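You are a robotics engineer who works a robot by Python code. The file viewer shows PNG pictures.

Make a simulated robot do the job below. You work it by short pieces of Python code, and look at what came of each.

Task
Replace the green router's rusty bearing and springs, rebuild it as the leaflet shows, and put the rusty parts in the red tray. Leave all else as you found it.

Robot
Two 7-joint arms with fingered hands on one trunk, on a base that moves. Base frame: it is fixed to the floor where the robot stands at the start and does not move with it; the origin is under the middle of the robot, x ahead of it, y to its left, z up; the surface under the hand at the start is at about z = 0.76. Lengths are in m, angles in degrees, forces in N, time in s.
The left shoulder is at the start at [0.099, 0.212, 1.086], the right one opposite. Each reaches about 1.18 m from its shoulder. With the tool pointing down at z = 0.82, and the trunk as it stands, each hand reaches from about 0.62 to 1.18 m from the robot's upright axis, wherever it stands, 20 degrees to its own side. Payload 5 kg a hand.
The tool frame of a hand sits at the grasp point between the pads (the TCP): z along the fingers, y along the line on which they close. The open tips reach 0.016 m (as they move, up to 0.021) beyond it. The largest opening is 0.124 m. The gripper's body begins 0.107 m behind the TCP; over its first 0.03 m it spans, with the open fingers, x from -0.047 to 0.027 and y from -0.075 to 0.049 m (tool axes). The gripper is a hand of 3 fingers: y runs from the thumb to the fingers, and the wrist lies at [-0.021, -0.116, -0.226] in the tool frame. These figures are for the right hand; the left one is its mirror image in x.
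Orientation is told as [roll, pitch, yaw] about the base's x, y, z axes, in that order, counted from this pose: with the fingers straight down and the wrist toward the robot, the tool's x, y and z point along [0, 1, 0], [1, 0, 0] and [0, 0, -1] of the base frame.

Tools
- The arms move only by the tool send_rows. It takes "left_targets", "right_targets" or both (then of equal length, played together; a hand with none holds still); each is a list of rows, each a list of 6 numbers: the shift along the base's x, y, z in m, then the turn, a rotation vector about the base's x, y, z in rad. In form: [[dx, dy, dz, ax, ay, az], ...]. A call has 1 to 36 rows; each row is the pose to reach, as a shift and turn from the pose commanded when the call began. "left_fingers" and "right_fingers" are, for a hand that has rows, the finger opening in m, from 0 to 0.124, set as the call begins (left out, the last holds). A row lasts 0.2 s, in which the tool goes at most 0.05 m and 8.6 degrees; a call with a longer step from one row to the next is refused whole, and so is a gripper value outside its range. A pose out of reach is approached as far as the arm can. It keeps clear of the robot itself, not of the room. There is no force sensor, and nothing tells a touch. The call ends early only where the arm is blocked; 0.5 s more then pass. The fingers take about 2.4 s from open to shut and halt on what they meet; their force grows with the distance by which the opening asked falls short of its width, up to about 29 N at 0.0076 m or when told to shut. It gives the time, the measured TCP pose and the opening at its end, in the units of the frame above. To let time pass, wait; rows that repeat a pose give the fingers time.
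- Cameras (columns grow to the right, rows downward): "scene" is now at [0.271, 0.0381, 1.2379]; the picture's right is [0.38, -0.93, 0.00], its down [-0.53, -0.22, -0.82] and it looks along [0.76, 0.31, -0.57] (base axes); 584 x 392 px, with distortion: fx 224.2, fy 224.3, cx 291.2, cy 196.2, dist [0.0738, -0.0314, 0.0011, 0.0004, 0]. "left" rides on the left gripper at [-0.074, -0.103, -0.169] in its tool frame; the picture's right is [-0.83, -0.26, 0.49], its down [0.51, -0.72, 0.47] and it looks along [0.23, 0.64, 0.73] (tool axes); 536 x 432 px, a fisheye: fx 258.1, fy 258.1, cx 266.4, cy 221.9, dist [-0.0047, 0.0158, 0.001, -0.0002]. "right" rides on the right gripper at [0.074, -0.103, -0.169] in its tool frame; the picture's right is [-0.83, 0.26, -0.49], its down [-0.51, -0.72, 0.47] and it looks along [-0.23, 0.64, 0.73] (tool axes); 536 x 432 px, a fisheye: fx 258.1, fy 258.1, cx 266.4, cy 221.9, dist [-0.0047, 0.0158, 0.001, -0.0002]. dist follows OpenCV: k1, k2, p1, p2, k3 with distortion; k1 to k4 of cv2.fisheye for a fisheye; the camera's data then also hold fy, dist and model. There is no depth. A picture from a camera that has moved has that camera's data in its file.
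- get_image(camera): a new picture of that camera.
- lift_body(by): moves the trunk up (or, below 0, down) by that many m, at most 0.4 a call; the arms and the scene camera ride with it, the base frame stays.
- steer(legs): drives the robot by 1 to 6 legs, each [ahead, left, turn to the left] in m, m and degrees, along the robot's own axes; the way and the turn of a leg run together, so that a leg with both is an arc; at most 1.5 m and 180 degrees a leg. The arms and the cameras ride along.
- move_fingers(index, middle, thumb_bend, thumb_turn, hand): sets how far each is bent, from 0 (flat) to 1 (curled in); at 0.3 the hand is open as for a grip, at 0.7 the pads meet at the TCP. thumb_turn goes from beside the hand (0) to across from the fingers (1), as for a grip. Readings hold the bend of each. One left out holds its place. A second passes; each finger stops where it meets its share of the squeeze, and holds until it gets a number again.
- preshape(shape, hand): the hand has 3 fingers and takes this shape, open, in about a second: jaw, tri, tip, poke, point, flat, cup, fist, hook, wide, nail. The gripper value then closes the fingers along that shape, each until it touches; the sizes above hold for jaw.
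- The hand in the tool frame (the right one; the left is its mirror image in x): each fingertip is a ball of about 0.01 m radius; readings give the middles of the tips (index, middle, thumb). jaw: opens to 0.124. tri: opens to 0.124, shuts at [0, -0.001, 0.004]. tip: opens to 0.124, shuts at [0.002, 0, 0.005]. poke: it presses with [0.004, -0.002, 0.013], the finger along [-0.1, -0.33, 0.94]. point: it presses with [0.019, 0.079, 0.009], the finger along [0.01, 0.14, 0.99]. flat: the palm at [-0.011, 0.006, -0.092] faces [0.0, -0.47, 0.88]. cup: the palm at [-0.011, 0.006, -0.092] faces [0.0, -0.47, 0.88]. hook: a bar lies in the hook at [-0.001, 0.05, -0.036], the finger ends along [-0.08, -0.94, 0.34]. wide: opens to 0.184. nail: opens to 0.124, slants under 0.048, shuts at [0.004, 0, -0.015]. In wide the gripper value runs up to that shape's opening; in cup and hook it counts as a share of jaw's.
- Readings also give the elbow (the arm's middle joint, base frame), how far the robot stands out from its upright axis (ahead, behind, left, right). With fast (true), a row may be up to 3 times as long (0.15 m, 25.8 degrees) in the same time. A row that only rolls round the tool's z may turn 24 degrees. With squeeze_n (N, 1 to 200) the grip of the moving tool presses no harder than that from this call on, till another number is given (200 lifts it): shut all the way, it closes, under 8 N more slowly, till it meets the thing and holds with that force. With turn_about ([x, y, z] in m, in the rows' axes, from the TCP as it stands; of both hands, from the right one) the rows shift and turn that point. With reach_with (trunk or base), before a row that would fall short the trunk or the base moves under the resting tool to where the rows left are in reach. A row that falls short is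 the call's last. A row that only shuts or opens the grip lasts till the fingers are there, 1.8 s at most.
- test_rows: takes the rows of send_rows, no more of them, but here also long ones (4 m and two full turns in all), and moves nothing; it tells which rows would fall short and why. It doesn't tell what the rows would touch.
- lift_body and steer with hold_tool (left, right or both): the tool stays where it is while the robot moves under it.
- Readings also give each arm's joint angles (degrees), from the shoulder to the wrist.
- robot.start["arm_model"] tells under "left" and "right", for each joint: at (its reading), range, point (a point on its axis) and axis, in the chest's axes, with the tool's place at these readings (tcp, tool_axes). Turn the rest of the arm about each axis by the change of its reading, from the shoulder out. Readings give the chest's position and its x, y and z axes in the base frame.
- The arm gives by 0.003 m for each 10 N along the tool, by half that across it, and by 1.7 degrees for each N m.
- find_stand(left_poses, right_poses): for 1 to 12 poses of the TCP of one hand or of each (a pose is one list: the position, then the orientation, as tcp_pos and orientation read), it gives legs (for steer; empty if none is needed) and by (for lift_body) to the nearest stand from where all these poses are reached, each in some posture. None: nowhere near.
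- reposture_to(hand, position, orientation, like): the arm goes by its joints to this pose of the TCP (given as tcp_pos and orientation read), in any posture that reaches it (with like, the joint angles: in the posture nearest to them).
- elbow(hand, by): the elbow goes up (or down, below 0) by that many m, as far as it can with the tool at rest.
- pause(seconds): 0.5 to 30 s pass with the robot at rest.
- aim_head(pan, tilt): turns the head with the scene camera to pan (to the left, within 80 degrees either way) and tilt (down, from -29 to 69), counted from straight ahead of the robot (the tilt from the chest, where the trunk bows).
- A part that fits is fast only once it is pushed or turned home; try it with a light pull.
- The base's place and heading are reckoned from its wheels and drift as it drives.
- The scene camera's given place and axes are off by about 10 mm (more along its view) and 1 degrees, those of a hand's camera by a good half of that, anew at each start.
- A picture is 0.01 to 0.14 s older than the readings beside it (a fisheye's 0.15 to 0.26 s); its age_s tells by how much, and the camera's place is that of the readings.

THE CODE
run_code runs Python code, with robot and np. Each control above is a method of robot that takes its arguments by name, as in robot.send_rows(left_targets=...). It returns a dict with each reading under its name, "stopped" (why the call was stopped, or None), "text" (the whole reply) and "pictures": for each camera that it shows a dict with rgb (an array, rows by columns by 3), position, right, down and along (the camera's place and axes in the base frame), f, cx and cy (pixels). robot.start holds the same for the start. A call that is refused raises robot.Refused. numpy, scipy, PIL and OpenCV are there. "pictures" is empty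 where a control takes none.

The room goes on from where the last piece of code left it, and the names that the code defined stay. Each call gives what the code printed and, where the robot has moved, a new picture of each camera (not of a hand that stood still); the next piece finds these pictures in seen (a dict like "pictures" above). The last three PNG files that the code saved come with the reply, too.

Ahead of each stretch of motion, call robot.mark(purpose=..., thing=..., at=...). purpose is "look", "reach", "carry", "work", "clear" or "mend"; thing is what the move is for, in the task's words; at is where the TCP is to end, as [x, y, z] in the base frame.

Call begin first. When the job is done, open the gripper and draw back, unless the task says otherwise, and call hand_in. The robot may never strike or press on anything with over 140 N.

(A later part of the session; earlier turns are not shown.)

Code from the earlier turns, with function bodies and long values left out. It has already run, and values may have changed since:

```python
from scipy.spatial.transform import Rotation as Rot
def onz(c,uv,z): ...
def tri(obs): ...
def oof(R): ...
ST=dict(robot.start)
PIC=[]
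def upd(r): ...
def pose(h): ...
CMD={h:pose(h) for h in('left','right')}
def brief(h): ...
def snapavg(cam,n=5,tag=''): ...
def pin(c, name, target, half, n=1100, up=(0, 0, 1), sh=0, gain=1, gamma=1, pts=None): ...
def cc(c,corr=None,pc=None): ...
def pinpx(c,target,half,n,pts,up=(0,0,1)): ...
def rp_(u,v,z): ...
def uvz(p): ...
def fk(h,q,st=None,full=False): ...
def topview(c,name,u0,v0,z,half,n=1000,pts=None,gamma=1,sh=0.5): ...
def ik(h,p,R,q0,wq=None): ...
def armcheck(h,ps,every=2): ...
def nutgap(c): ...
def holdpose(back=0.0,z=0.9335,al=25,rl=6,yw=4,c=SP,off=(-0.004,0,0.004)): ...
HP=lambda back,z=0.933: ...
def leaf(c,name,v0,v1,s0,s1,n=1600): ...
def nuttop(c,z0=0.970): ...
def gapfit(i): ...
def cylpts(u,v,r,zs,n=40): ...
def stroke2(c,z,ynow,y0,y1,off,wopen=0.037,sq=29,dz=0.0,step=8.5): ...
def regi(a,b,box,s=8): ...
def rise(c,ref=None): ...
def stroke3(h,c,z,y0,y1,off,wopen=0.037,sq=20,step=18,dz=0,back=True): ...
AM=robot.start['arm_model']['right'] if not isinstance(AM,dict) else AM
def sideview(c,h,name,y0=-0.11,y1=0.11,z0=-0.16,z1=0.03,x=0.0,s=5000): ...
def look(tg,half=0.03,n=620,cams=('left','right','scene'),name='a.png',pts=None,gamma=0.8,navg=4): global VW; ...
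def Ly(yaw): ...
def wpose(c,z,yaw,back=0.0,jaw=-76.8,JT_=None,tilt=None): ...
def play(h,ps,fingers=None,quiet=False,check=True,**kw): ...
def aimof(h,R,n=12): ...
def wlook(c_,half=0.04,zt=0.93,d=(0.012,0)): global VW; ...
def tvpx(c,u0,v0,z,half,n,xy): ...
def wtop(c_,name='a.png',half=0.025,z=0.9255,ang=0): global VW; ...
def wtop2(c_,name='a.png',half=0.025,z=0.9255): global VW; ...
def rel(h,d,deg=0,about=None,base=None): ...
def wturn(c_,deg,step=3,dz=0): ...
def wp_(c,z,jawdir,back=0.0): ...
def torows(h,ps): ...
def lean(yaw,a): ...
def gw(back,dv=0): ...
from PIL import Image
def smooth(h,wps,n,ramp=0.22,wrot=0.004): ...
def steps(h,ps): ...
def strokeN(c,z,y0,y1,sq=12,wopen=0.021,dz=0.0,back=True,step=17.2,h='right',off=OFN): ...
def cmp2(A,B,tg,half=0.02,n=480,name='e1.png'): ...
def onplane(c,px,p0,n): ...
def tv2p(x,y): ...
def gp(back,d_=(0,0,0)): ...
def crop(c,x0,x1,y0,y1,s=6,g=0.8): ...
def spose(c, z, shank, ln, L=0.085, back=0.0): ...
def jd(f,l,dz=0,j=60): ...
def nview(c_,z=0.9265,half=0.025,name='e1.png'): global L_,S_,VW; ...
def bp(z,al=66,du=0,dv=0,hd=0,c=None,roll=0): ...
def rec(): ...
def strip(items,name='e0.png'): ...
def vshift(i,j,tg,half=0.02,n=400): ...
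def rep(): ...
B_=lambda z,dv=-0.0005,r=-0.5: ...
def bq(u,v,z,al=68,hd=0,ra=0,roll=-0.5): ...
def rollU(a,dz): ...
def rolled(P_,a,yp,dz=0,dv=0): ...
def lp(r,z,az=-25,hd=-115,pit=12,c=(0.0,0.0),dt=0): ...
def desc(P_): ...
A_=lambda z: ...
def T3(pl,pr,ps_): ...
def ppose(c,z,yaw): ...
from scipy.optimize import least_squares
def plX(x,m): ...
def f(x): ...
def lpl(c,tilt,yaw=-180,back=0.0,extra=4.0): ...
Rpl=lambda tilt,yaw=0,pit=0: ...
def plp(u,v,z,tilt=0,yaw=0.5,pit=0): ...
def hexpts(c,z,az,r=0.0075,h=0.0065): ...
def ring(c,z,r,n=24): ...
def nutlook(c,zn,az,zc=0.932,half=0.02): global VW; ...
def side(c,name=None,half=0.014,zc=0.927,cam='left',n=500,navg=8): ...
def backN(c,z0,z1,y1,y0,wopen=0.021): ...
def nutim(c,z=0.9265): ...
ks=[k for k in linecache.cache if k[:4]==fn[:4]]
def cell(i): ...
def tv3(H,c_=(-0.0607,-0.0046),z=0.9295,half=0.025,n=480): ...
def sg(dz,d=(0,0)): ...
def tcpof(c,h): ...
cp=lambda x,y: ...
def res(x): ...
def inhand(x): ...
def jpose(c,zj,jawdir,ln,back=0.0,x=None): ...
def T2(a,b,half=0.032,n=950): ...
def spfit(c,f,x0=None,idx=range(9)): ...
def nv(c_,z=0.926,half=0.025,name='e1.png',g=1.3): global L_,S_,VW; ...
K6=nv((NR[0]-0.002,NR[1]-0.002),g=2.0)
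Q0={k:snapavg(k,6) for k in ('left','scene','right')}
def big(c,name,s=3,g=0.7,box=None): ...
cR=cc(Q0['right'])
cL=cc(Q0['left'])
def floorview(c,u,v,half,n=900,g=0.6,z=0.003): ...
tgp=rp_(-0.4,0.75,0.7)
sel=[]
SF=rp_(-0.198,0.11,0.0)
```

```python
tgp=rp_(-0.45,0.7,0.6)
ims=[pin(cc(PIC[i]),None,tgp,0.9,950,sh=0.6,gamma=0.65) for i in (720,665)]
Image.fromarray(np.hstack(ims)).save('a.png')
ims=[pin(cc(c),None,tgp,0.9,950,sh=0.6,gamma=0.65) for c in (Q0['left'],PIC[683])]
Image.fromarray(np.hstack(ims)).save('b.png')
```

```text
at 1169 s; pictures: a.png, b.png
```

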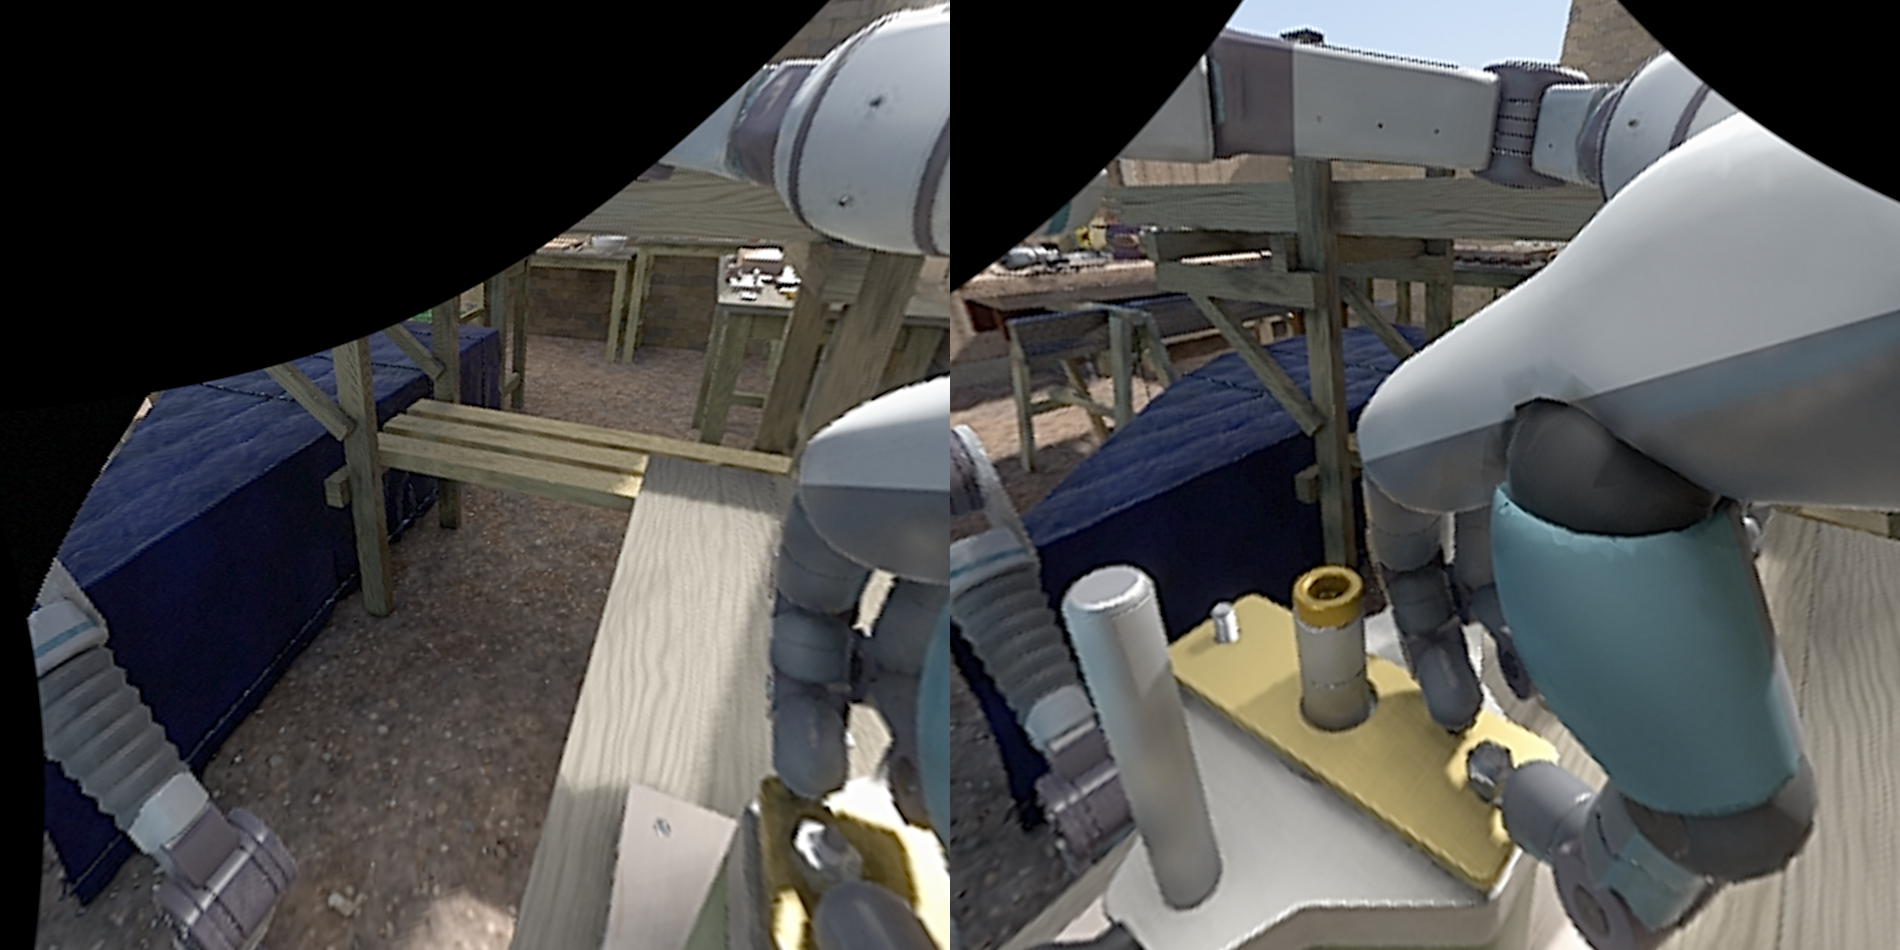

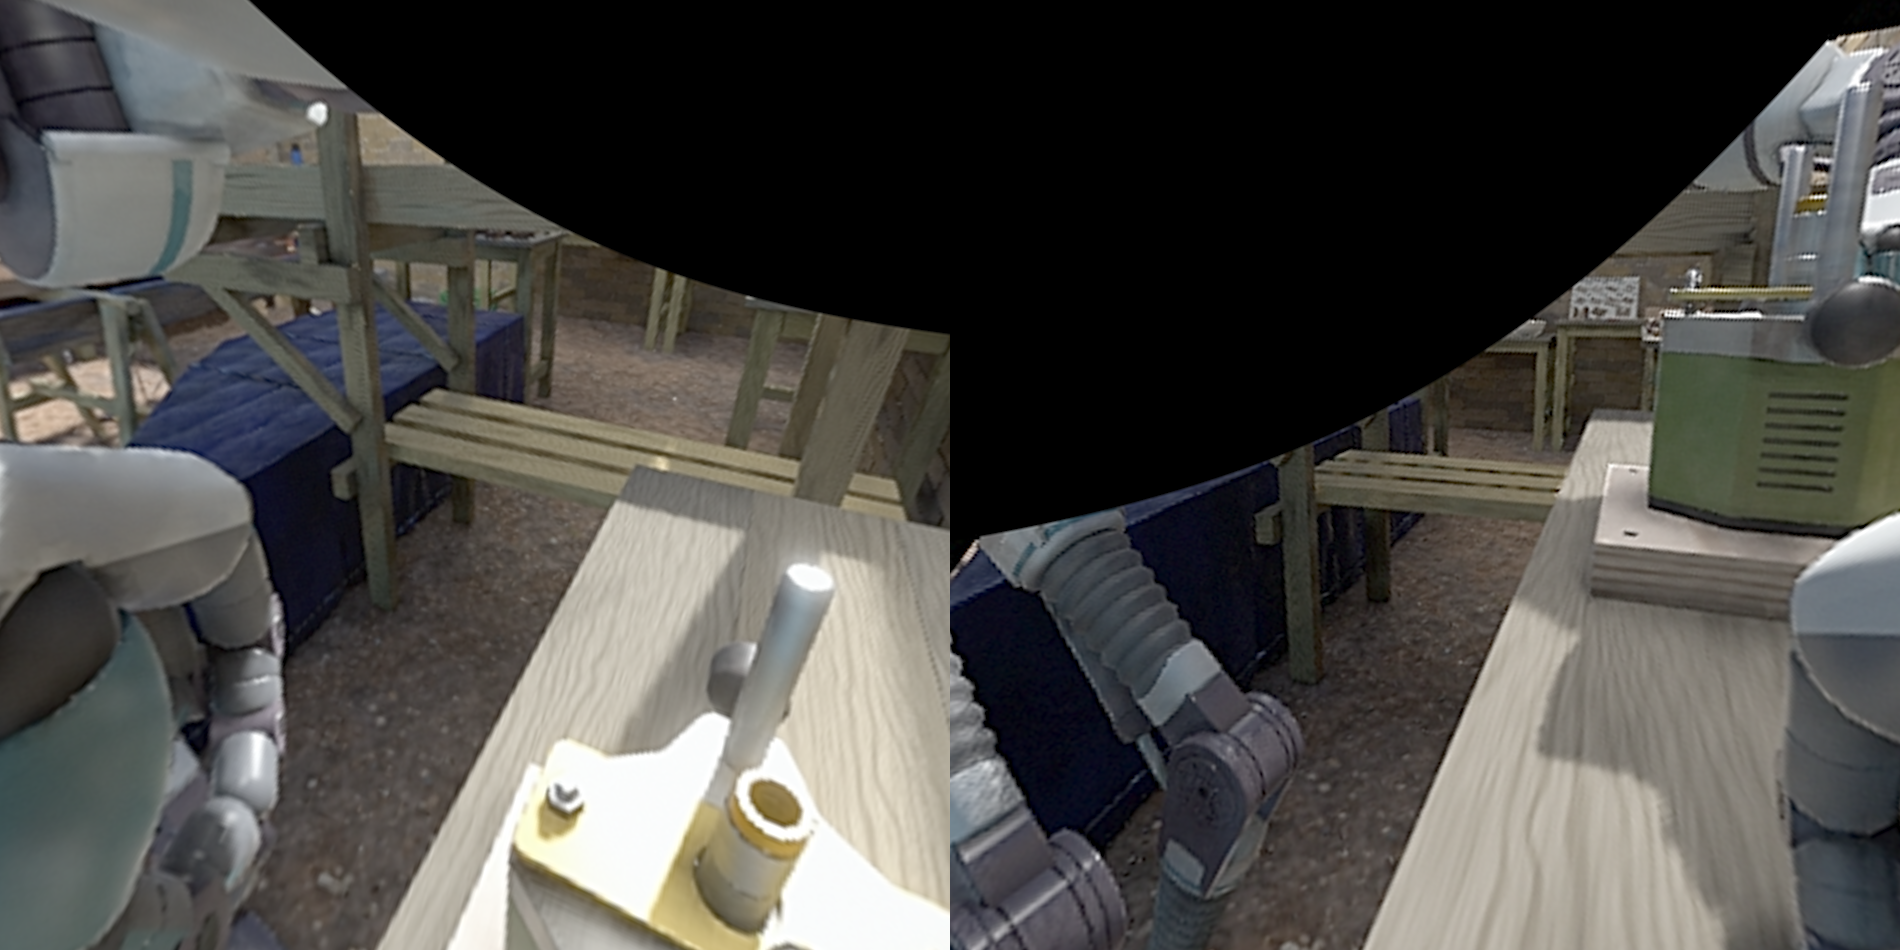

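```python
c0=CMD['left']
w1=[(rp_(-0.115,-0.02,0.985),lean(-212,-5)),(rp_(-0.09,0.13,0.985),lean(-172,0)),(rp_(-0.07,0.29,0.955),Ly(-118)),(rp_(-0.13,0.42,0.915),Ly(-68)),(rp_(-0.225,0.455,0.84),Ly(-38)),(rp_(-0.255,0.42,0.68),Ly(-20)),(rp_(-0.235,0.30,0.48),Ly(-5)),(rp_(-0.205,0.20,0.36),Ly(4))]
psA=smooth('left',w1,48,ramp=0.14,wrot=0.005)
print(steps('left',psA)); armcheck('left',psA,3)
print(robot.test_rows(left_targets=torows('left',psA[1::2]))['text'])
```

```text
(np.float64(0.04), np.float64(7.3))
[ 137.   22. -105.  126.  124. -100. -123.] 0.0 elb [0.01 0.22 1.28] wr [-0.11 -0.19  1.17] tcp [-0.14 -0.07  0.94]
[ 139.   27. -105.  125.  129. -100. -119.] 0.0 elb [0.   0.26 1.29] wr [-0.08 -0.16  1.19] tcp [-0.13 -0.05  0.97]
[ 141.   38. -106.  125.  133.  -96. -112.] 0.0 elb [-0.03  0.35  1.29] wr [-0.02 -0.08  1.21] tcp [-0.11  0.    0.98]
[ 143.   56. -109.  126.  134.  -94. -106.] 0.0 elb [-0.11  0.48  1.26] wr [0.02 0.05 1.21] tcp [-0.1   0.09  0.98]
[ 145.   71. -111.  126.  133.  -92.  -98.] 0.0 elb [-0.2   0.56  1.23] wr [0.03 0.18 1.21] tcp [-0.08  0.16  0.98]
[ 146.   84. -112.  124.  130.  -90.  -89.] 0.0 elb [-0.28  0.61  1.19] wr [0.03 0.29 1.2 ] tcp [-0.08  0.23  0.97]
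[ 146.   95. -111.  122.  126.  -87.  -79.] 0.0 elb [-0.37  0.63  1.15] wr [0.   0.38 1.18] tcp [-0.07  0.29  0.95]
[ 146.  107. -109.  122.  121.  -83.  -69.] 0.0 elb [-0.46  0.63  1.11] wr [-0.05  0.47  1.17] tcp [-0.08  0.36  0.94]
[ 144.  120. -105.  125.  114.  -79.  -58.] 0.0 elb [-0.56  0.62  1.08] wr [-0.13  0.53  1.15] tcp [-0.12  0.41  0.92]
[ 141.  136. -105.  131.  105.  -72.  -48.] 0.0 elb [-0.68  0.56  1.05] wr [-0.24  0.55  1.11] tcp [-0.19  0.44  0.88]
[ 136.  147. -113.  135.   94.  -57.  -40.] 0.0 elb [-0.76  0.51  1.06] wr [-0.32  0.54  1.03] tcp [-0.23  0.45  0.81]
[ 132.  147. -131.  134.   73.  -37.  -25.] 0.0 elb [-0.77  0.5   1.08] wr [-0.35  0.49  0.92] tcp [-0.25  0.43  0.7 ]
[ 140.  147. -147.  131.   50.  -32.   -7.] 14.8 elb [-0.76  0.5   1.02] wr [-0.36  0.44  0.83] tcp [-0.25  0.38  0.6 ]
[ 145.  147. -147.  127.   58.  -38.   -7.] 122.2 elb [-0.74  0.49  0.99] wr [-0.33  0.46  0.82] tcp [-0.24  0.32  0.51]
[ 149.  147. -147.  125.   61.  -43.   -5.] 226.5 elb [-0.73  0.49  0.97] wr [-0.31  0.47  0.81] tcp [-0.22  0.25  0.42]
[ 150.  147. -147.  124.   62.  -45.   -2.] 296.7 elb [-0.72  0.49  0.95] wr [-0.3   0.47  0.81] tcp [-0.21  0.21  0.37]
[ 151.  147. -147.  124.   63.  -45.   -2.] 307.8 elb [-0.72  0.49  0.95] wr [-0.3   0.47  0.81] tcp [-0.21  0.2   0.36]
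left hand would fall short: row 19, 20, 21, 22, 23, 24 (row 19: joint 2, 3 at its end (1 is at the shoulder); short by 0.056 m and 3.0 degrees; another posture of the arm reaches the last pose; with reach_with the robot looks for a place from which the rows are in reach)
left fingertips at the last pose, as now bent (base frame): [[0.325, 0.293, 0.375], [0.313, 0.311, 0.431], [0.309, 0.294, 0.377]]
at 1169 s; pictures: scene
```

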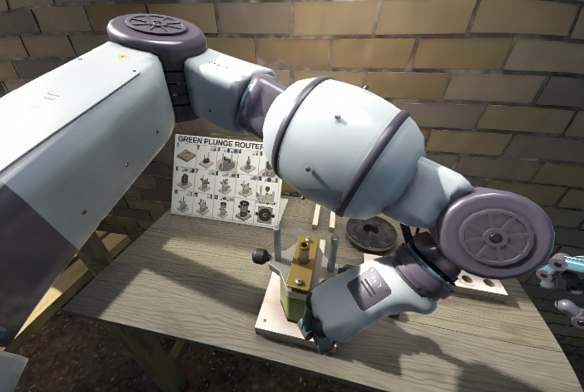

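```python
def ikz(h,p,R,q0,ez):
    rg=np.array(AM[h]['range']); q0=np.clip(np.array(q0,float),rg[:,0]+0.01,rg[:,1]-0.01)
    def f(q):
        a,b,J=fk(h,q,full=True); return np.r_[(a-p)*1000,Rot.from_matrix(b@R.T).as_rotvec()*300,(q-q0)*0.003,(J[3][2]-ez)*20]
    s=least_squares(f,q0,bounds=(rg[:,0],rg[:,1])); return s.x,np.linalg.norm(s.fun[:6])
def sim(h,ps,q,every=3):
    for i,(p,R) in enumerate(ps):
        q,e=ik(h,p,R,q)
        if i%every==0 or i==len(ps)-1: J=fk(h,q,full=True)[2]; print(q.round(0),round(e,1),'elb',uvz(J[3]).round(2),'wr',uvz(J[5]).round(2),'tcp',uvz(p).round(2),'yaw %.0f'%(oof(R)[2]-10.6))
    return q
def smooth0(start,wps,n,**k):
    c=CMD['left']; CMD['left']=start
    try: return smooth('left',wps,n,**k)
    finally: CMD['left']=c
for name,w1 in (('yaw-90',[(rp_(-0.115,-0.02,0.985),lean(-212,-5)),(rp_(-0.095,0.12,0.975),lean(-175,0)),(rp_(-0.13,0.23,0.89),Ly(-135)),(rp_(-0.205,0.27,0.79),Ly(-110)),(rp_(-0.23,0.27,0.62),Ly(-85)),(rp_(-0.22,0.24,0.46),Ly(-45)),(rp_(-0.205,0.18,0.36),Ly(0))]),
  ('yaw-174',[(rp_(-0.115,-0.02,0.985),lean(-212,-5)),(rp_(-0.095,0.12,0.975),lean(-175,0)),(rp_(-0.13,0.23,0.89),Ly(-135)),(rp_(-0.205,0.27,0.79),Ly(-110)),(rp_(-0.24,0.27,0.62),Ly(-110)),(rp_(-0.26,0.24,0.46),Ly(-130)),(rp_(-0.24,0.18,0.30),Ly(-170))])):
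    psA=smooth('left',w1,48,ramp=0.14,wrot=0.005); print(name,steps('left',psA))
    sim('left',psA,ST['left_joint angles'],4)
    print(robot.test_rows(left_targets=torows('left',psA[1::2]))['text'])
```

```text
yaw-90 (np.float64(0.033), np.float64(5.8))
[ 137.   22. -105.  126.  124. -100. -123.] 0.0 elb [0.01 0.22 1.28] wr [-0.11 -0.19  1.17] tcp [-0.14 -0.07  0.94] yaw 125
[ 140.   28. -105.  124.  130.  -99. -118.] 0.0 elb [-0.    0.27  1.29] wr [-0.07 -0.15  1.2 ] tcp [-0.12 -0.05  0.97] yaw 137
[ 142.   43. -107.  125.  133.  -95. -110.] 0.0 elb [-0.05  0.39  1.28] wr [-0.01 -0.05  1.21] tcp [-0.11  0.02  0.98] yaw 160
[ 143.   62. -110.  127.  133.  -93. -104.] 0.0 elb [-0.14  0.51  1.25] wr [0.02 0.1  1.2 ] tcp [-0.1   0.11  0.98] yaw -177
[ 143.   78. -113.  129.  129.  -88.  -95.] 0.0 elb [-0.24  0.59  1.2 ] wr [0.01 0.22 1.17] tcp [-0.1   0.19  0.94] yaw -153
[ 140.   94. -117.  133.  120.  -79.  -86.] 0.0 elb [-0.36  0.63  1.15] wr [-0.05  0.31  1.1 ] tcp [-0.14  0.24  0.88] yaw -130
[ 133.  110. -125.  137.  107.  -65.  -79.] 0.0 elb [-0.49  0.63  1.12] wr [-0.15  0.37  1.01] tcp [-0.21  0.27  0.78] yaw -109
[ 130.  109. -142.  133.   96.  -42.  -73.] 0.0 elb [-0.49  0.63  1.12] wr [-0.2   0.39  0.89] tcp [-0.23  0.27  0.66] yaw -92
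[ 112.   91. -147.  125.   39.   -4.   -3.] 0.1 elb [-0.35  0.63  1.14] wr [-0.25  0.38  0.78] tcp [-0.23  0.26  0.56] yaw -71
[  70.   78. -116.  118.  -47.  -26.  101.] 0.0 elb [-0.3   0.6   1.06] wr [-0.28  0.34  0.69] tcp [-0.22  0.24  0.47] yaw -48
[  63.   67. -113.  113.  -39.  -46.  114.] 0.0 elb [-0.28  0.56  0.98] wr [-0.31  0.28  0.63] tcp [-0.21  0.22  0.41] yaw -25
[  58.   59. -108.  109.  -30.  -61.  122.] 0.0 elb [-0.27  0.52  0.91] wr [-0.32  0.22  0.59] tcp [-0.21  0.19  0.37] yaw -4
[  57.   57. -107.  108.  -27.  -64.  124.] 0.0 elb [-0.27  0.51  0.9 ] wr [-0.32  0.2   0.59] tcp [-0.2   0.18  0.36] yaw -0
left hand would fall short: row 17 (row 17: the arm can't take that pose from this posture; short by 0.022 m and 5.0 degrees; another posture of the arm reaches the last pose; with reach_with the robot looks for a place from which the rows are in reach)
left fingertips at the last pose, as now bent (base frame): [[0.328, 0.273, 0.375], [0.318, 0.292, 0.431], [0.312, 0.274, 0.377]]
yaw-174 (np.float64(0.031), np.float64(5.5))
[ 137.   22. -105.  126.  124. -100. -123.] 0.0 elb [0.01 0.22 1.28] wr [-0.11 -0.19  1.17] tcp [-0.14 -0.07  0.94] yaw 125
[ 140.   28. -105.  124.  129.  -99. -119.] 0.0 elb [-0.    0.27  1.29] wr [-0.07 -0.16  1.2 ] tcp [-0.13 -0.05  0.97] yaw 137
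[ 142.   41. -107.  125.  133.  -96. -111.] 0.0 elb [-0.04  0.38  1.29] wr [-0.02 -0.06  1.21] tcp [-0.11  0.02  0.98] yaw 158
[ 143.   60. -110.  127.  133.  -93. -105.] 0.0 elb [-0.12  0.5   1.25] wr [0.02 0.08 1.2 ] tcp [-0.1   0.1   0.98] yaw -180
[ 143.   75. -113.  128.  130.  -89.  -97.] 0.0 elb [-0.22  0.57  1.21] wr [0.01 0.2  1.18] tcp [-0.1   0.17  0.95] yaw -157
[ 141.   90. -116.  132.  122.  -81.  -88.] 0.0 elb [-0.33  0.62  1.16] wr [-0.03  0.3   1.12] tcp [-0.13  0.23  0.89] yaw -135
[ 135.  107. -122.  137.  110.  -70.  -81.] 0.0 elb [-0.47  0.63  1.12] wr [-0.13  0.36  1.03] tcp [-0.2   0.27  0.81] yaw -114
[ 130.  106. -135.  134.  102.  -56.  -85.] 0.0 elb [-0.47  0.63  1.13] wr [-0.17  0.37  0.93] tcp [-0.23  0.27  0.71] yaw -110
[ 123.   91. -147.  125.  104.  -35.  -94.] 0.0 elb [-0.35  0.62  1.14] wr [-0.18  0.37  0.82] tcp [-0.24  0.27  0.59] yaw -113
[ 105.   70. -144.  114.  113.  -23. -109.] 0.0 elb [-0.2   0.56  1.09] wr [-0.17  0.33  0.71] tcp [-0.26  0.25  0.48] yaw -127
[  95.   54. -140.  101.  113.  -26. -119.] 0.0 elb [-0.13  0.47  1.  ] wr [-0.15  0.26  0.61] tcp [-0.26  0.22  0.39] yaw -147
[  89.   40. -139.   89.  111.  -33. -127.] 0.0 elb [-0.1   0.39  0.94] wr [-0.13  0.2   0.54] tcp [-0.24  0.19  0.32] yaw -166
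[  88.   37. -139.   86.  111.  -35. -130.] 0.0 elb [-0.09  0.37  0.93] wr [-0.12  0.18  0.53] tcp [-0.24  0.18  0.3 ] yaw -170
every row is in reach
left fingertips at the last pose, as now bent (base frame): [[0.28, 0.278, 0.315], [0.294, 0.261, 0.371], [0.296, 0.279, 0.317]]
at 1169 s; pictures: scene
```

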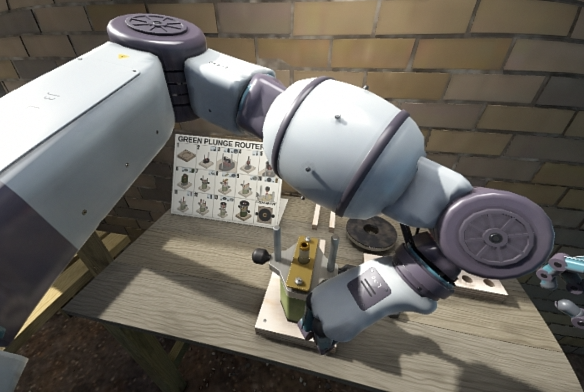

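```python
PC=(rp_(-0.075,0.27,0.87),Ly(-120))
p1=smooth('left',[(rp_(-0.115,-0.02,0.985),lean(-212,-5)),(rp_(-0.09,0.13,0.975),lean(-172,0)),PC],22,ramp=0.25,wrot=0.004); print(steps('left',p1))
q=sim('left',p1,ST['left_joint angles'],7)
for ez in (1.05,0.97,0.9):
    q2=q
    for z in np.linspace(fk('left',q,full=True)[2][3][2],ez,10): q2,e=ikz('left',*PC,q2,z)
    print('elbow to',ez,q2.round(0),e)
    p2=smooth0(PC,[(rp_(-0.20,0.30,0.80),Ly(-90)),(rp_(-0.235,0.29,0.62),Ly(-55)),(rp_(-0.22,0.24,0.46),Ly(-20)),(rp_(-0.205,0.18,0.36),Ly(4))],28,ramp=0.2,wrot=0.004)
    sim('left',p2,q2,3)
```

```text
(np.float64(0.028), np.float64(6.7))
[ 137.   22. -105.  126.  124. -100. -123.] 0.0 elb [0.01 0.22 1.28] wr [-0.11 -0.19  1.17] tcp [-0.14 -0.07  0.94] yaw 125
[ 142.   44. -107.  126.  133.  -95. -109.] 0.0 elb [-0.05  0.4   1.28] wr [-0.01 -0.04  1.21] tcp [-0.11  0.03  0.98] yaw 162
[ 143.   77. -113.  126.  130.  -89.  -95.] 0.0 elb [-0.23  0.58  1.21] wr [0.03 0.23 1.18] tcp [-0.08  0.19  0.95] yaw -151
[ 140.   93. -117.  123.  121.  -77.  -85.] 0.0 elb [-0.35  0.63  1.16] wr [0.   0.36 1.1 ] tcp [-0.08  0.27  0.87] yaw -120
elbow to 1.05 [ 170.   94. -146.  123.  120.  -79.  -84.] 0.0622749689192776
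[ 170.   95. -146.  124.  120.  -79.  -83.] 0.0 elb [-0.35  0.63  1.13] wr [-0.    0.36  1.1 ] tcp [-0.08  0.27  0.87] yaw -120
[ 167.  108. -139.  130.  112.  -83.  -74.] 0.0 elb [-0.44  0.62  1.06] wr [-0.07  0.38  1.08] tcp [-0.13  0.28  0.85] yaw -111
[ 159.  125. -132.  137.  102.  -82.  -66.] 0.0 elb [-0.56  0.59  0.99] wr [-0.16  0.41  1.04] tcp [-0.19  0.3   0.81] yaw -95
[ 155.  136. -136.  138.   91.  -75.  -61.] 0.0 elb [-0.64  0.55  0.97] wr [-0.22  0.42  0.98] tcp [-0.22  0.3   0.75] yaw -79
[ 155.  145. -145.  136.   78.  -65.  -56.] 0.0 elb [-0.69  0.5   0.93] wr [-0.26  0.41  0.9 ] tcp [-0.23  0.3   0.67] yaw -64
[ 150.  147. -147.  131.   75.  -52.  -50.] 51.5 elb [-0.72  0.49  0.95] wr [-0.3   0.43  0.85] tcp [-0.23  0.28  0.59] yaw -49
[ 149.  147. -147.  128.   74.  -46.  -38.] 130.9 elb [-0.73  0.49  0.96] wr [-0.31  0.45  0.83] tcp [-0.23  0.26  0.51] yaw -32
[ 149.  147. -147.  126.   69.  -45.  -23.] 213.9 elb [-0.73  0.49  0.96] wr [-0.31  0.46  0.82] tcp [-0.22  0.23  0.44] yaw -16
[ 150.  147. -147.  125.   64.  -45.   -6.] 292.1 elb [-0.72  0.49  0.96] wr [-0.31  0.46  0.82] tcp [-0.21  0.19  0.38] yaw -1
[ 150.  147. -147.  125.   62.  -46.   -1.] 320.0 elb [-0.72  0.49  0.96] wr [-0.3   0.46  0.82] tcp [-0.2   0.18  0.36] yaw 4
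elbow to 0.97 [ 170.   94. -146.  123.  120.  -79.  -84.] 0.11986726498603183
[ 170.   95. -146.  124.  120.  -79.  -83.] 0.0 elb [-0.35  0.63  1.13] wr [-0.    0.36  1.1 ] tcp [-0.08  0.27  0.87] yaw -120
[ 167.  108. -139.  130.  112.  -83.  -74.] 0.0 elb [-0.44  0.62  1.06] wr [-0.07  0.38  1.08] tcp [-0.13  0.28  0.85] yaw -111
[ 159.  125. -132.  137.  102.  -82.  -66.] 0.0 elb [-0.56  0.59  0.99] wr [-0.16  0.41  1.04] tcp [-0.19  0.3   0.81] yaw -95
[ 155.  136. -136.  138.   91.  -75.  -61.] 0.0 elb [-0.64  0.55  0.97] wr [-0.22  0.42  0.98] tcp [-0.22  0.3   0.75] yaw -79
[ 155.  145. -145.  136.   78.  -65.  -56.] 0.0 elb [-0.69  0.5   0.93] wr [-0.26  0.41  0.9 ] tcp [-0.23  0.3   0.67] yaw -64
[ 150.  147. -147.  131.   75.  -52.  -50.] 51.5 elb [-0.72  0.49  0.95] wr [-0.3   0.43  0.85] tcp [-0.23  0.28  0.59] yaw -49
[ 149.  147. -147.  128.   74.  -46.  -38.] 130.9 elb [-0.73  0.49  0.96] wr [-0.31  0.45  0.83] tcp [-0.23  0.26  0.51] yaw -32
[ 149.  147. -147.  126.   69.  -45.  -23.] 213.9 elb [-0.73  0.49  0.96] wr [-0.31  0.46  0.82] tcp [-0.22  0.23  0.44] yaw -16
[ 150.  147. -147.  125.   64.  -45.   -6.] 292.1 elb [-0.72  0.49  0.96] wr [-0.31  0.46  0.82] tcp [-0.21  0.19  0.38] yaw -1
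[ 150.  147. -147.  125.   62.  -46.   -1.] 320.0 elb [-0.72  0.49  0.96] wr [-0.3   0.46  0.82] tcp [-0.2   0.18  0.36] yaw 4
elbow to 0.9 [ 170.   94. -146.  123.  120.  -79.  -84.] 0.17024429705710825
[ 170.   95. -146.  124.  120.  -79.  -83.] 0.0 elb [-0.35  0.63  1.13] wr [-0.    0.36  1.1 ] tcp [-0.08  0.27  0.87] yaw -120
[ 167.  108. -139.  130.  112.  -83.  -74.] 0.0 elb [-0.44  0.62  1.06] wr [-0.07  0.38  1.08] tcp [-0.13  0.28  0.85] yaw -111
[ 159.  125. -132.  137.  102.  -82.  -66.] 0.0 elb [-0.56  0.59  0.99] wr [-0.16  0.41  1.04] tcp [-0.19  0.3   0.81] yaw -95
[ 155.  136. -136.  138.   91.  -75.  -61.] 0.0 elb [-0.64  0.55  0.97] wr [-0.22  0.42  0.98] tcp [-0.22  0.3   0.75] yaw -79
[ 155.  145. -145.  136.   78.  -65.  -56.] 0.0 elb [-0.69  0.5   0.93] wr [-0.26  0.41  0.9 ] tcp [-0.23  0.3   0.67] yaw -64
[ 150.  147. -147.  131.   75.  -52.  -50.] 51.5 elb [-0.72  0.49  0.95] wr [-0.3   0.43  0.85] tcp [-0.23  0.28  0.59] yaw -49
[ 149.  147. -147.  128.   74.  -46.  -38.] 130.9 elb [-0.73  0.49  0.96] wr [-0.31  0.45  0.83] tcp [-0.23  0.26  0.51] yaw -32
[ 149.  147. -147.  126.   69.  -45.  -23.] 213.9 elb [-0.73  0.49  0.96] wr [-0.31  0.46  0.82] tcp [-0.22  0.23  0.44] yaw -16
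[ 150.  147. -147.  125.   64.  -45.   -6.] 292.1 elb [-0.72  0.49  0.96] wr [-0.31  0.46  0.82] tcp [-0.21  0.19  0.38] yaw -1
[ 150.  147. -147.  125.   62.  -46.   -1.] 320.0 elb [-0.72  0.49  0.96] wr [-0.3   0.46  0.82] tcp [-0.2   0.18  0.36] yaw 4
at 1169 s; pictures: none, as the robot has not moved
```

```python
PC=(rp_(0.0,0.23,0.87),Ly(-125))
p1=smooth('left',[(rp_(-0.115,-0.02,0.985),lean(-212,-5)),(rp_(-0.085,0.13,0.98),lean(-172,0)),PC],22,ramp=0.25,wrot=0.004); print(steps('left',p1))
q=sim('left',p1,ST['left_joint angles'],7)
for ez in (1.05,0.97):
    q2=q
    for z in np.linspace(fk('left',q,full=True)[2][3][2],ez,30): q2,e=ikz('left',*PC,q2,z)
    print('elbow to',ez,q2.round(0),e)
    p2=smooth0(PC,[(rp_(-0.19,0.30,0.80),Ly(-90)),(rp_(-0.235,0.29,0.62),Ly(-55)),(rp_(-0.22,0.24,0.46),Ly(-20)),(rp_(-0.205,0.18,0.36),Ly(4))],28,ramp=0.2,wrot=0.004)
    sim('left',p2,q2,3)
```

```text
(np.float64(0.027), np.float64(6.4))
[ 137.   22. -105.  126.  124. -100. -123.] 0.0 elb [0.01 0.22 1.28] wr [-0.11 -0.19  1.17] tcp [-0.14 -0.07  0.94] yaw 125
[ 142.   43. -107.  125.  133.  -95. -110.] 0.0 elb [-0.05  0.39  1.28] wr [-0.01 -0.05  1.21] tcp [-0.11  0.02  0.98] yaw 161
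[ 143.   73. -112.  123.  131.  -90.  -97.] 0.0 elb [-0.2   0.57  1.22] wr [0.05 0.2  1.19] tcp [-0.06  0.17  0.96] yaw -155
[ 138.   79. -117.  114.  126.  -75.  -89.] 0.0 elb [-0.25  0.59  1.18] wr [0.08 0.31 1.1 ] tcp [0.   0.23 0.87] yaw -125
elbow to 1.05 [ 62.  73. -30. 114. 114. -91. -80.] 1.0392203402297362e-05
[ 62.  74. -30. 115. 114. -90. -80.] 0.0 elb [-0.27  0.59  1.05] wr [0.08 0.31 1.1 ] tcp [-0.    0.23  0.87] yaw -125
[ 54.  91. -33. 123. 122. -72. -82.] 0.0 elb [-0.33  0.62  1.17] wr [0.01 0.35 1.09] tcp [-0.06  0.26  0.86] yaw -117
[ 55. 110. -52. 132. 131. -47. -90.] 0.0 elb [-0.4   0.61  1.3 ] wr [-0.1   0.4   1.06] tcp [-0.14  0.29  0.84] yaw -103
[ 55. 115. -67. 137. 133. -30. -91.] 0.0 elb [-0.42  0.61  1.33] wr [-0.18  0.42  1.02] tcp [-0.19  0.3   0.79] yaw -88
[ 50. 111. -77. 137. 133.  -8. -89.] 0.0 elb [-0.4   0.62  1.3 ] wr [-0.24  0.42  0.94] tcp [-0.22  0.3   0.71] yaw -71
[ 47. 100. -85. 133. 134.  12. -86.] 0.0 elb [-0.37  0.63  1.21] wr [-0.28  0.4   0.84] tcp [-0.24  0.29  0.62] yaw -55
[ 44.  87. -88. 127. 139.  30. -80.] 0.0 elb [-0.35  0.62  1.11] wr [-0.31  0.35  0.76] tcp [-0.23  0.27  0.53] yaw -36
[ 41.  74. -88. 120. 145.  47. -73.] 0.0 elb [-0.34  0.59  1.  ] wr [-0.32  0.29  0.68] tcp [-0.22  0.24  0.45] yaw -18
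[ 39.  61. -85. 112. 150.  59. -67.] 0.0 elb [-0.34  0.55  0.91] wr [-0.32  0.22  0.61] tcp [-0.21  0.2   0.38] yaw -2
[ 39.  57. -84. 108. 152.  62. -64.] 0.0 elb [-0.34  0.52  0.88] wr [-0.32  0.19  0.59] tcp [-0.2   0.18  0.36] yaw 4
elbow to 0.97 [  52.   63.  -12.  114.  108. -102.  -76.] 4.1858738180468576e-06
[  51.   64.  -12.  115.  108. -101.  -76.] 0.0 elb [-0.27  0.56  0.97] wr [0.08 0.31 1.1 ] tcp [-0.    0.23  0.87] yaw -125
[ 28.  67.   8. 123. 109. -95. -72.] 0.0 elb [-0.35  0.59  0.99] wr [0.01 0.35 1.09] tcp [-0.06  0.26  0.86] yaw -117
[  5.  52.  35. 132. 101. -99. -65.] 0.0 elb [-0.48  0.56  0.91] wr [-0.1   0.4   1.06] tcp [-0.14  0.29  0.84] yaw -103
[ -5.  39.  43. 137.  93. -97. -62.] 0.0 elb [-0.58  0.51  0.87] wr [-0.18  0.42  1.02] tcp [-0.19  0.3   0.79] yaw -88
[-11.  26.  41. 137.  79. -89. -61.] 0.0 elb [-0.67  0.43  0.84] wr [-0.24  0.42  0.94] tcp [-0.22  0.3   0.71] yaw -71
[-13.  14.  36. 133.  65. -78. -60.] 0.0 elb [-0.72  0.34  0.82] wr [-0.28  0.4   0.84] tcp [-0.24  0.29  0.62] yaw -55
[-10.   1.  32. 127.  51. -67. -56.] 0.0 elb [-0.74  0.24  0.79] wr [-0.31  0.35  0.76] tcp [-0.23  0.27  0.53] yaw -36
[ -5. -12.  30. 120.  38. -55. -50.] 0.0 elb [-0.72  0.13  0.77] wr [-0.32  0.29  0.68] tcp [-0.22  0.24  0.45] yaw -18
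[  0. -23.  32. 112.  26. -43. -44.] 0.0 elb [-0.69  0.03  0.77] wr [-0.32  0.22  0.61] tcp [-0.21  0.2   0.38] yaw -2
[  0. -23.  29. 108.  19. -36. -34.] 0.0 elb [-0.69  0.03  0.77] wr [-0.32  0.19  0.59] tcp [-0.2   0.18  0.36] yaw 4
at 1169 s; pictures: none, as the robot has not moved
```

```python
robot.mark(purpose='mend',thing='spanner',at=[float(x) for x in rp_(-0.198,0.11,0.0)])
play('left',p1,fingers=0.024)
ez=ST['left_elbow'][2]
r=upd(robot.elbow(hand='left',by=float(1.0-ez))); print(r['stopped']); brief('left'); print(uvz(np.array(ST['left_elbow'])).round(2),desc(pose('left')),desc(CMD['left']))
w2=[(rp_(-0.19,0.30,0.80),Ly(-90)),(rp_(-0.235,0.29,0.62),Ly(-55)),(rp_(-0.22,0.24,0.46),Ly(-20)),(rp_(-0.205,0.18,0.36),Ly(4))]
p2=smooth('left',w2,28,ramp=0.2,wrot=0.004); print(steps('left',p2))
sim('left',p2,ST['left_joint angles'],3)
print(robot.test_rows(left_targets=torows('left',p2))['text'])
```

```text
left [0.516, 0.3649, 0.8688] [-0.2, 0.0, -114.5] w 0.0231 q [135.3, 79.4, -114.2, 113.9, 125.5, -75.4, -88.9] elb [0.2037, 0.6762, 1.185] t 1174.3  
None
left [0.5163, 0.3654, 0.8691] [0.4, -0.1, -114.4] w 0.0231 q [54.9, 68.1, -19.4, 114.0, 110.4, -96.5, -78.0] elb [0.1897, 0.6514, 1.0084] t 1178.3  
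[-0.27  0.57  1.01] (array([0.0014, 0.2285, 0.8691]), array([   0.4,   -0.1, -114.4]), 'yaw_rel -125.0') (array([0.  , 0.23, 0.87]), array([   0. ,    0. , -114.4]), 'yaw_rel -125.0')
(np.float64(0.034), np.float64(6.1))
[ 54.  69. -19. 114. 111. -96. -78.] 0.0 elb [-0.27  0.57  1.01] wr [0.08 0.31 1.1 ] tcp [-0.    0.23  0.87] yaw -125
[ 40.  91. -20. 123. 122. -72. -83.] 0.0 elb [-0.33  0.62  1.17] wr [0.01 0.35 1.09] tcp [-0.06  0.26  0.86] yaw -117
[ 48. 112. -47. 132. 134. -45. -93.] 0.0 elb [-0.39  0.61  1.32] wr [-0.1   0.4   1.06] tcp [-0.14  0.29  0.84] yaw -103
[ 49. 116. -63. 137. 138. -28. -96.] 0.0 elb [-0.41  0.6   1.35] wr [-0.18  0.42  1.02] tcp [-0.19  0.3   0.79] yaw -88
[ 47. 111. -75. 137. 139.  -8. -95.] 0.0 elb [-0.39  0.61  1.3 ] wr [-0.24  0.42  0.94] tcp [-0.22  0.3   0.71] yaw -71
[ 50.  99. -88. 133. 137.  11. -88.] 0.0 elb [-0.38  0.63  1.21] wr [-0.28  0.4   0.84] tcp [-0.24  0.29  0.62] yaw -55
[ 48.  87. -92. 127. 139.  30. -80.] 0.0 elb [-0.35  0.62  1.11] wr [-0.31  0.35  0.76] tcp [-0.23  0.27  0.53] yaw -36
[ 45.  74. -91. 119. 144.  47. -72.] 0.0 elb [-0.33  0.59  1.  ] wr [-0.32  0.29  0.68] tcp [-0.22  0.24  0.45] yaw -18
[ 42.  61. -89. 111. 150.  59. -65.] 0.0 elb [-0.33  0.54  0.91] wr [-0.32  0.22  0.61] tcp [-0.21  0.2   0.38] yaw -2
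[ 41.  57. -87. 108. 153.  63. -63.] 0.0 elb [-0.33  0.52  0.88] wr [-0.32  0.19  0.59] tcp [-0.2   0.18  0.36] yaw 4
every row is in reach
left fingertips at the last pose, as now bent (base frame): [[0.344, 0.28, 0.374], [0.315, 0.291, 0.417], [0.3, 0.271, 0.377]]
at 1178 s; pictures: scene, left
```

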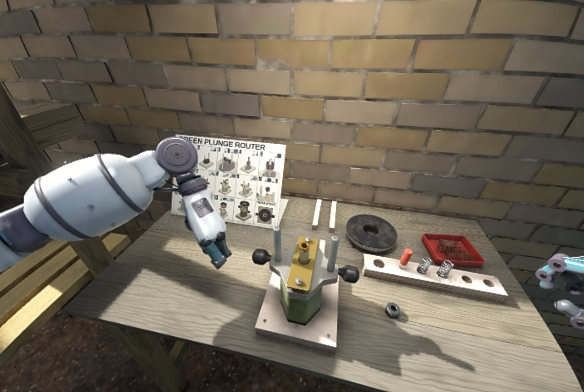

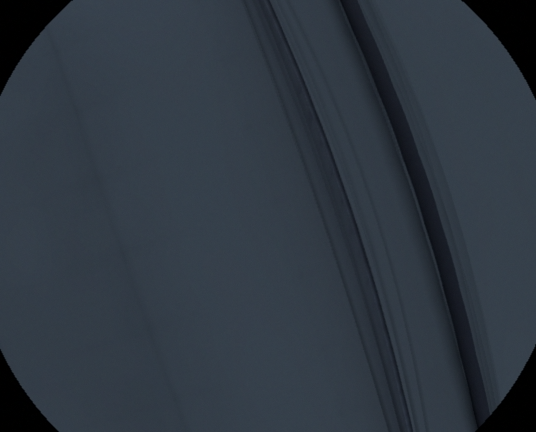

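```python
pa=smooth('left',[(rp_(-0.13,0.285,0.845),Ly(-104)),(rp_(-0.205,0.30,0.79),Ly(-86)),(rp_(-0.232,0.295,0.70),Ly(-70))],14,ramp=0.25,wrot=0.004); print(steps('left',pa))
play('left',pa); print(uvz(np.array(ST['left_elbow'])).round(2))
p2=smooth('left',w2[1:],18,ramp=0.25,wrot=0.004); print(steps('left',p2))
sim('left',p2,ST['left_joint angles'],3)
print(robot.test_rows(left_targets=torows('left',p2))['text'])
```

```text
(np.float64(0.032), np.float64(5.7))
left [0.2743, 0.3874, 0.6982] [0.2, 0.0, -59.3] w 0.0231 q [44.9, 109.3, -75.5, 137.2, 140.4, -3.7, -96.9] elb [0.0629, 0.674, 1.2936] t 1181.8  
[-0.39  0.62  1.29]
(np.float64(0.026), np.float64(5.3))
[ 46. 109. -77. 137. 141.  -4. -97.] 0.0 elb [-0.39  0.62  1.29] wr [-0.25  0.41  0.92] tcp [-0.23  0.3   0.7 ] yaw -70
[ 50. 103. -86. 134. 140.   6. -94.] 0.0 elb [-0.38  0.63  1.24] wr [-0.27  0.4   0.87] tcp [-0.23  0.29  0.64] yaw -60
[ 51.  93. -93. 129. 137.  22. -83.] 0.0 elb [-0.36  0.63  1.16] wr [-0.3   0.38  0.8 ] tcp [-0.23  0.28  0.57] yaw -44
[ 49.  81. -94. 124. 141.  38. -76.] 0.0 elb [-0.34  0.61  1.06] wr [-0.32  0.33  0.72] tcp [-0.22  0.26  0.5 ] yaw -28
[ 46.  69. -93. 117. 146.  52. -69.] 0.0 elb [-0.33  0.58  0.97] wr [-0.32  0.27  0.65] tcp [-0.22  0.22  0.43] yaw -12
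[ 44.  59. -90. 110. 152.  62. -63.] 0.0 elb [-0.32  0.53  0.9 ] wr [-0.32  0.21  0.6 ] tcp [-0.21  0.19  0.37] yaw 1
[ 43.  57. -89. 108. 153.  63. -62.] 0.0 elb [-0.33  0.52  0.88] wr [-0.32  0.19  0.59] tcp [-0.2   0.18  0.36] yaw 4
every row is in reach
left fingertips at the last pose, as now bent (base frame): [[0.344, 0.28, 0.374], [0.315, 0.291, 0.417], [0.3, 0.271, 0.377]]
at 1182 s; pictures: scene, left
```

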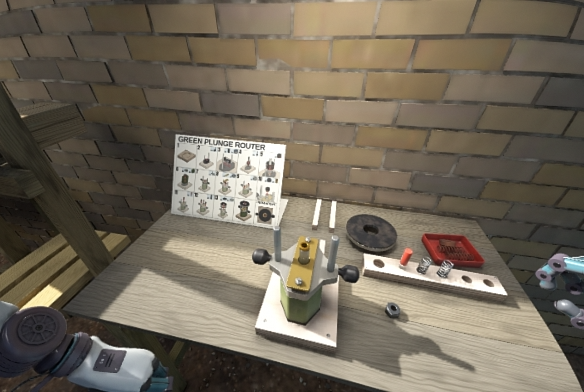

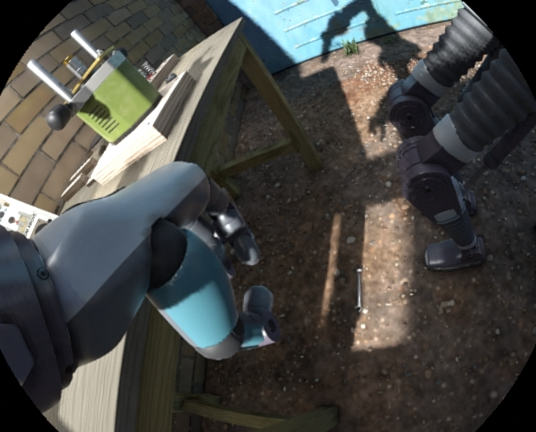

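```python
Q1=snapavg('left',8); cL1=cc(Q1)
Image.fromarray(np.hstack([topview(cL1,None,-0.2,0.11,0.003,0.13,900,gamma=0.8,sh=1.0),crop(Q1,340,536,60,290,4,0.7)[:900]])).save('a.png')
print(uvz(cL1['position']).round(3))
c683=cc(PIC[683]); kn=tri([(cL1,np.array([430.,190.])),(c683,pinpx(c683,tgp,0.9,950,[(1240-950,760)])[0])]); print('knee',uvz(kn[0]).round(3),kn[0].round(3),kn[1])
```

```text
[-0.346  0.362  0.876]
knee [-0.446  0.072  0.446] [0.105 0.129 0.446] [[1.4, -1.4], [1.1, 0.8]]
at 1182 s; pictures: a.png
```

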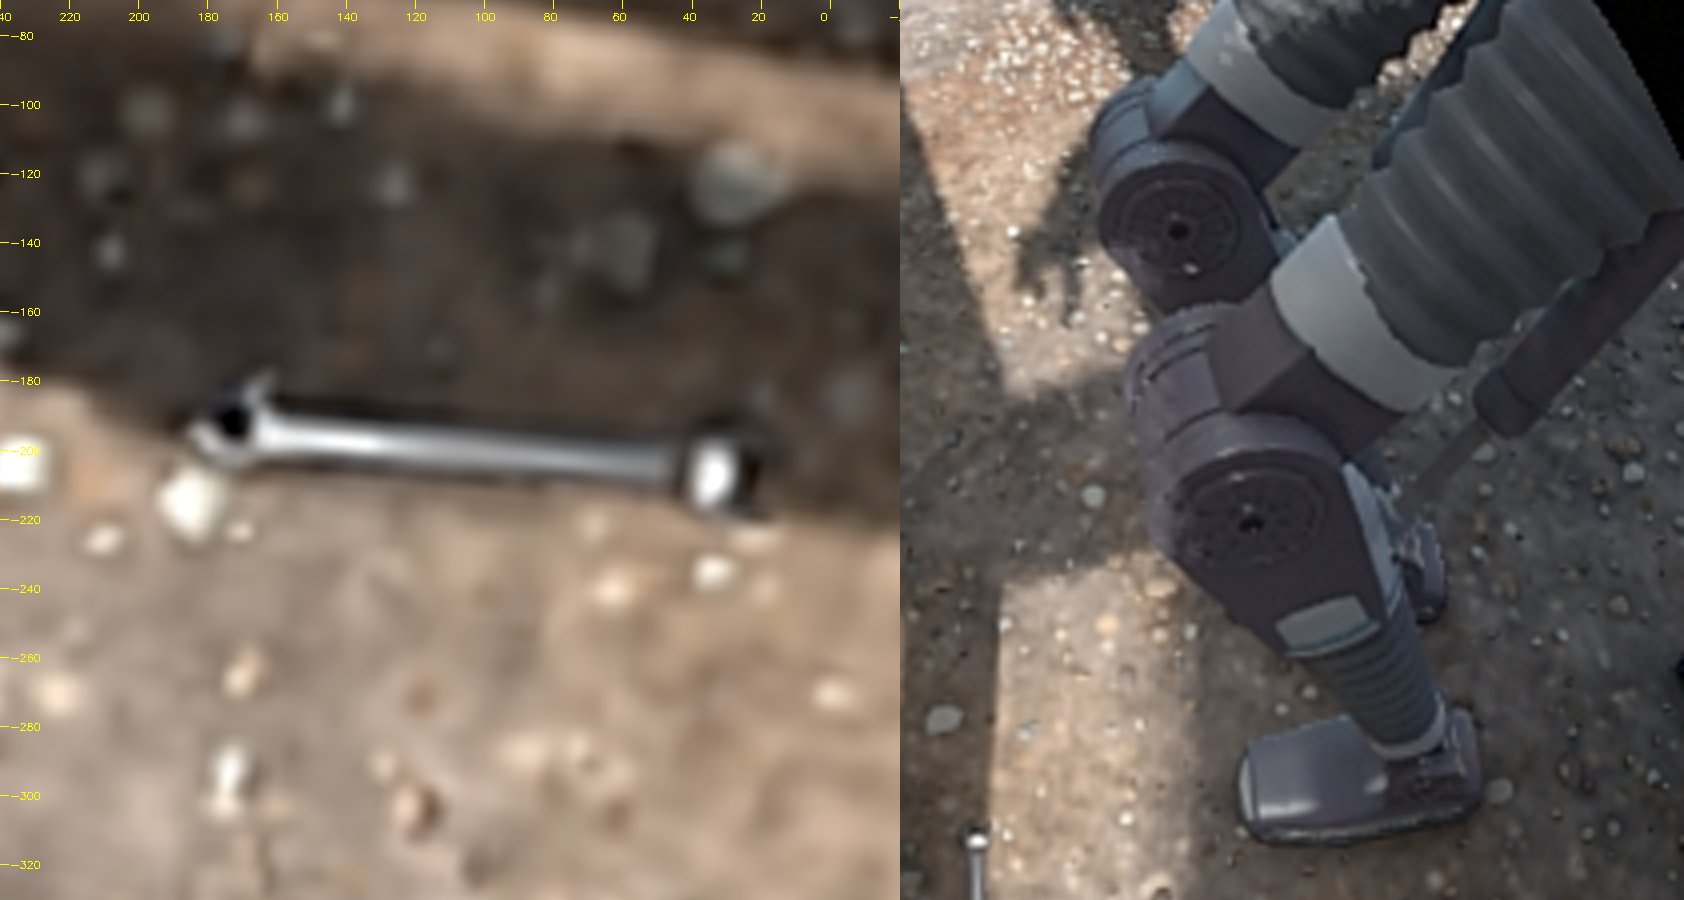

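```python
w3=[(rp_(-0.235,0.28,0.60),Ly(-52)),(rp_(-0.222,0.235,0.45),Ly(-22)),(rp_(-0.205,0.17,0.31),Ly(-8)),(rp_(-0.197,0.125,0.22),Ly(-6))]
p3=smooth('left',w3,22,ramp=0.22,wrot=0.004); print(steps('left',p3))
sim('left',p3,ST['left_joint angles'],5)
play('left',p3); print(uvz(np.array(ST['left_elbow'])).round(2))
Q2=snapavg('left',8); cL2=cc(Q2)
Image.fromarray(np.hstack([topview(cL2,None,-0.2,0.10,0.003,0.1,900,gamma=0.8,sh=1.0),topview(cL1,None,-0.2,0.10,0.003,0.1,900,gamma=0.8,sh=1.0)])).save('a.png')
```

```text
(np.float64(0.029), np.float64(5.5))
[ 46. 109. -76. 137. 141.  -4. -97.] 0.0 elb [-0.39  0.62  1.29] wr [-0.25  0.41  0.92] tcp [-0.23  0.29  0.7 ] yaw -70
[ 47.  95. -88. 131. 138.  18. -87.] 0.0 elb [-0.36  0.63  1.17] wr [-0.29  0.38  0.81] tcp [-0.24  0.28  0.59] yaw -49
[ 42.  74. -89. 119. 143.  43. -74.] 0.0 elb [-0.34  0.59  1.01] wr [-0.32  0.3   0.68] tcp [-0.22  0.24  0.45] yaw -22
[ 40.  56. -86. 101. 146.  51. -68.] 0.0 elb [-0.34  0.52  0.87] wr [-0.32  0.22  0.55] tcp [-0.21  0.18  0.32] yaw -9
[ 40.  42. -86.  83. 144.  49. -63.] 0.0 elb [-0.34  0.44  0.79] wr [-0.31  0.16  0.45] tcp [-0.2   0.13  0.22] yaw -6
[ 40.  42. -86.  83. 144.  49. -63.] 0.0 elb [-0.34  0.43  0.79] wr [-0.31  0.16  0.45] tcp [-0.2   0.13  0.22] yaw -6
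left [0.3392, 0.2267, 0.2193] [-0.2, 0.2, 4.4] w 0.0231 q [38.6, 41.6, -83.6, 82.9, 143.9, 47.7, -64.3] elb [0.133, 0.5047, 0.7935] t 1186.7  
[-0.35  0.44  0.79]
at 1187 s; pictures: scene, left, a.png
```

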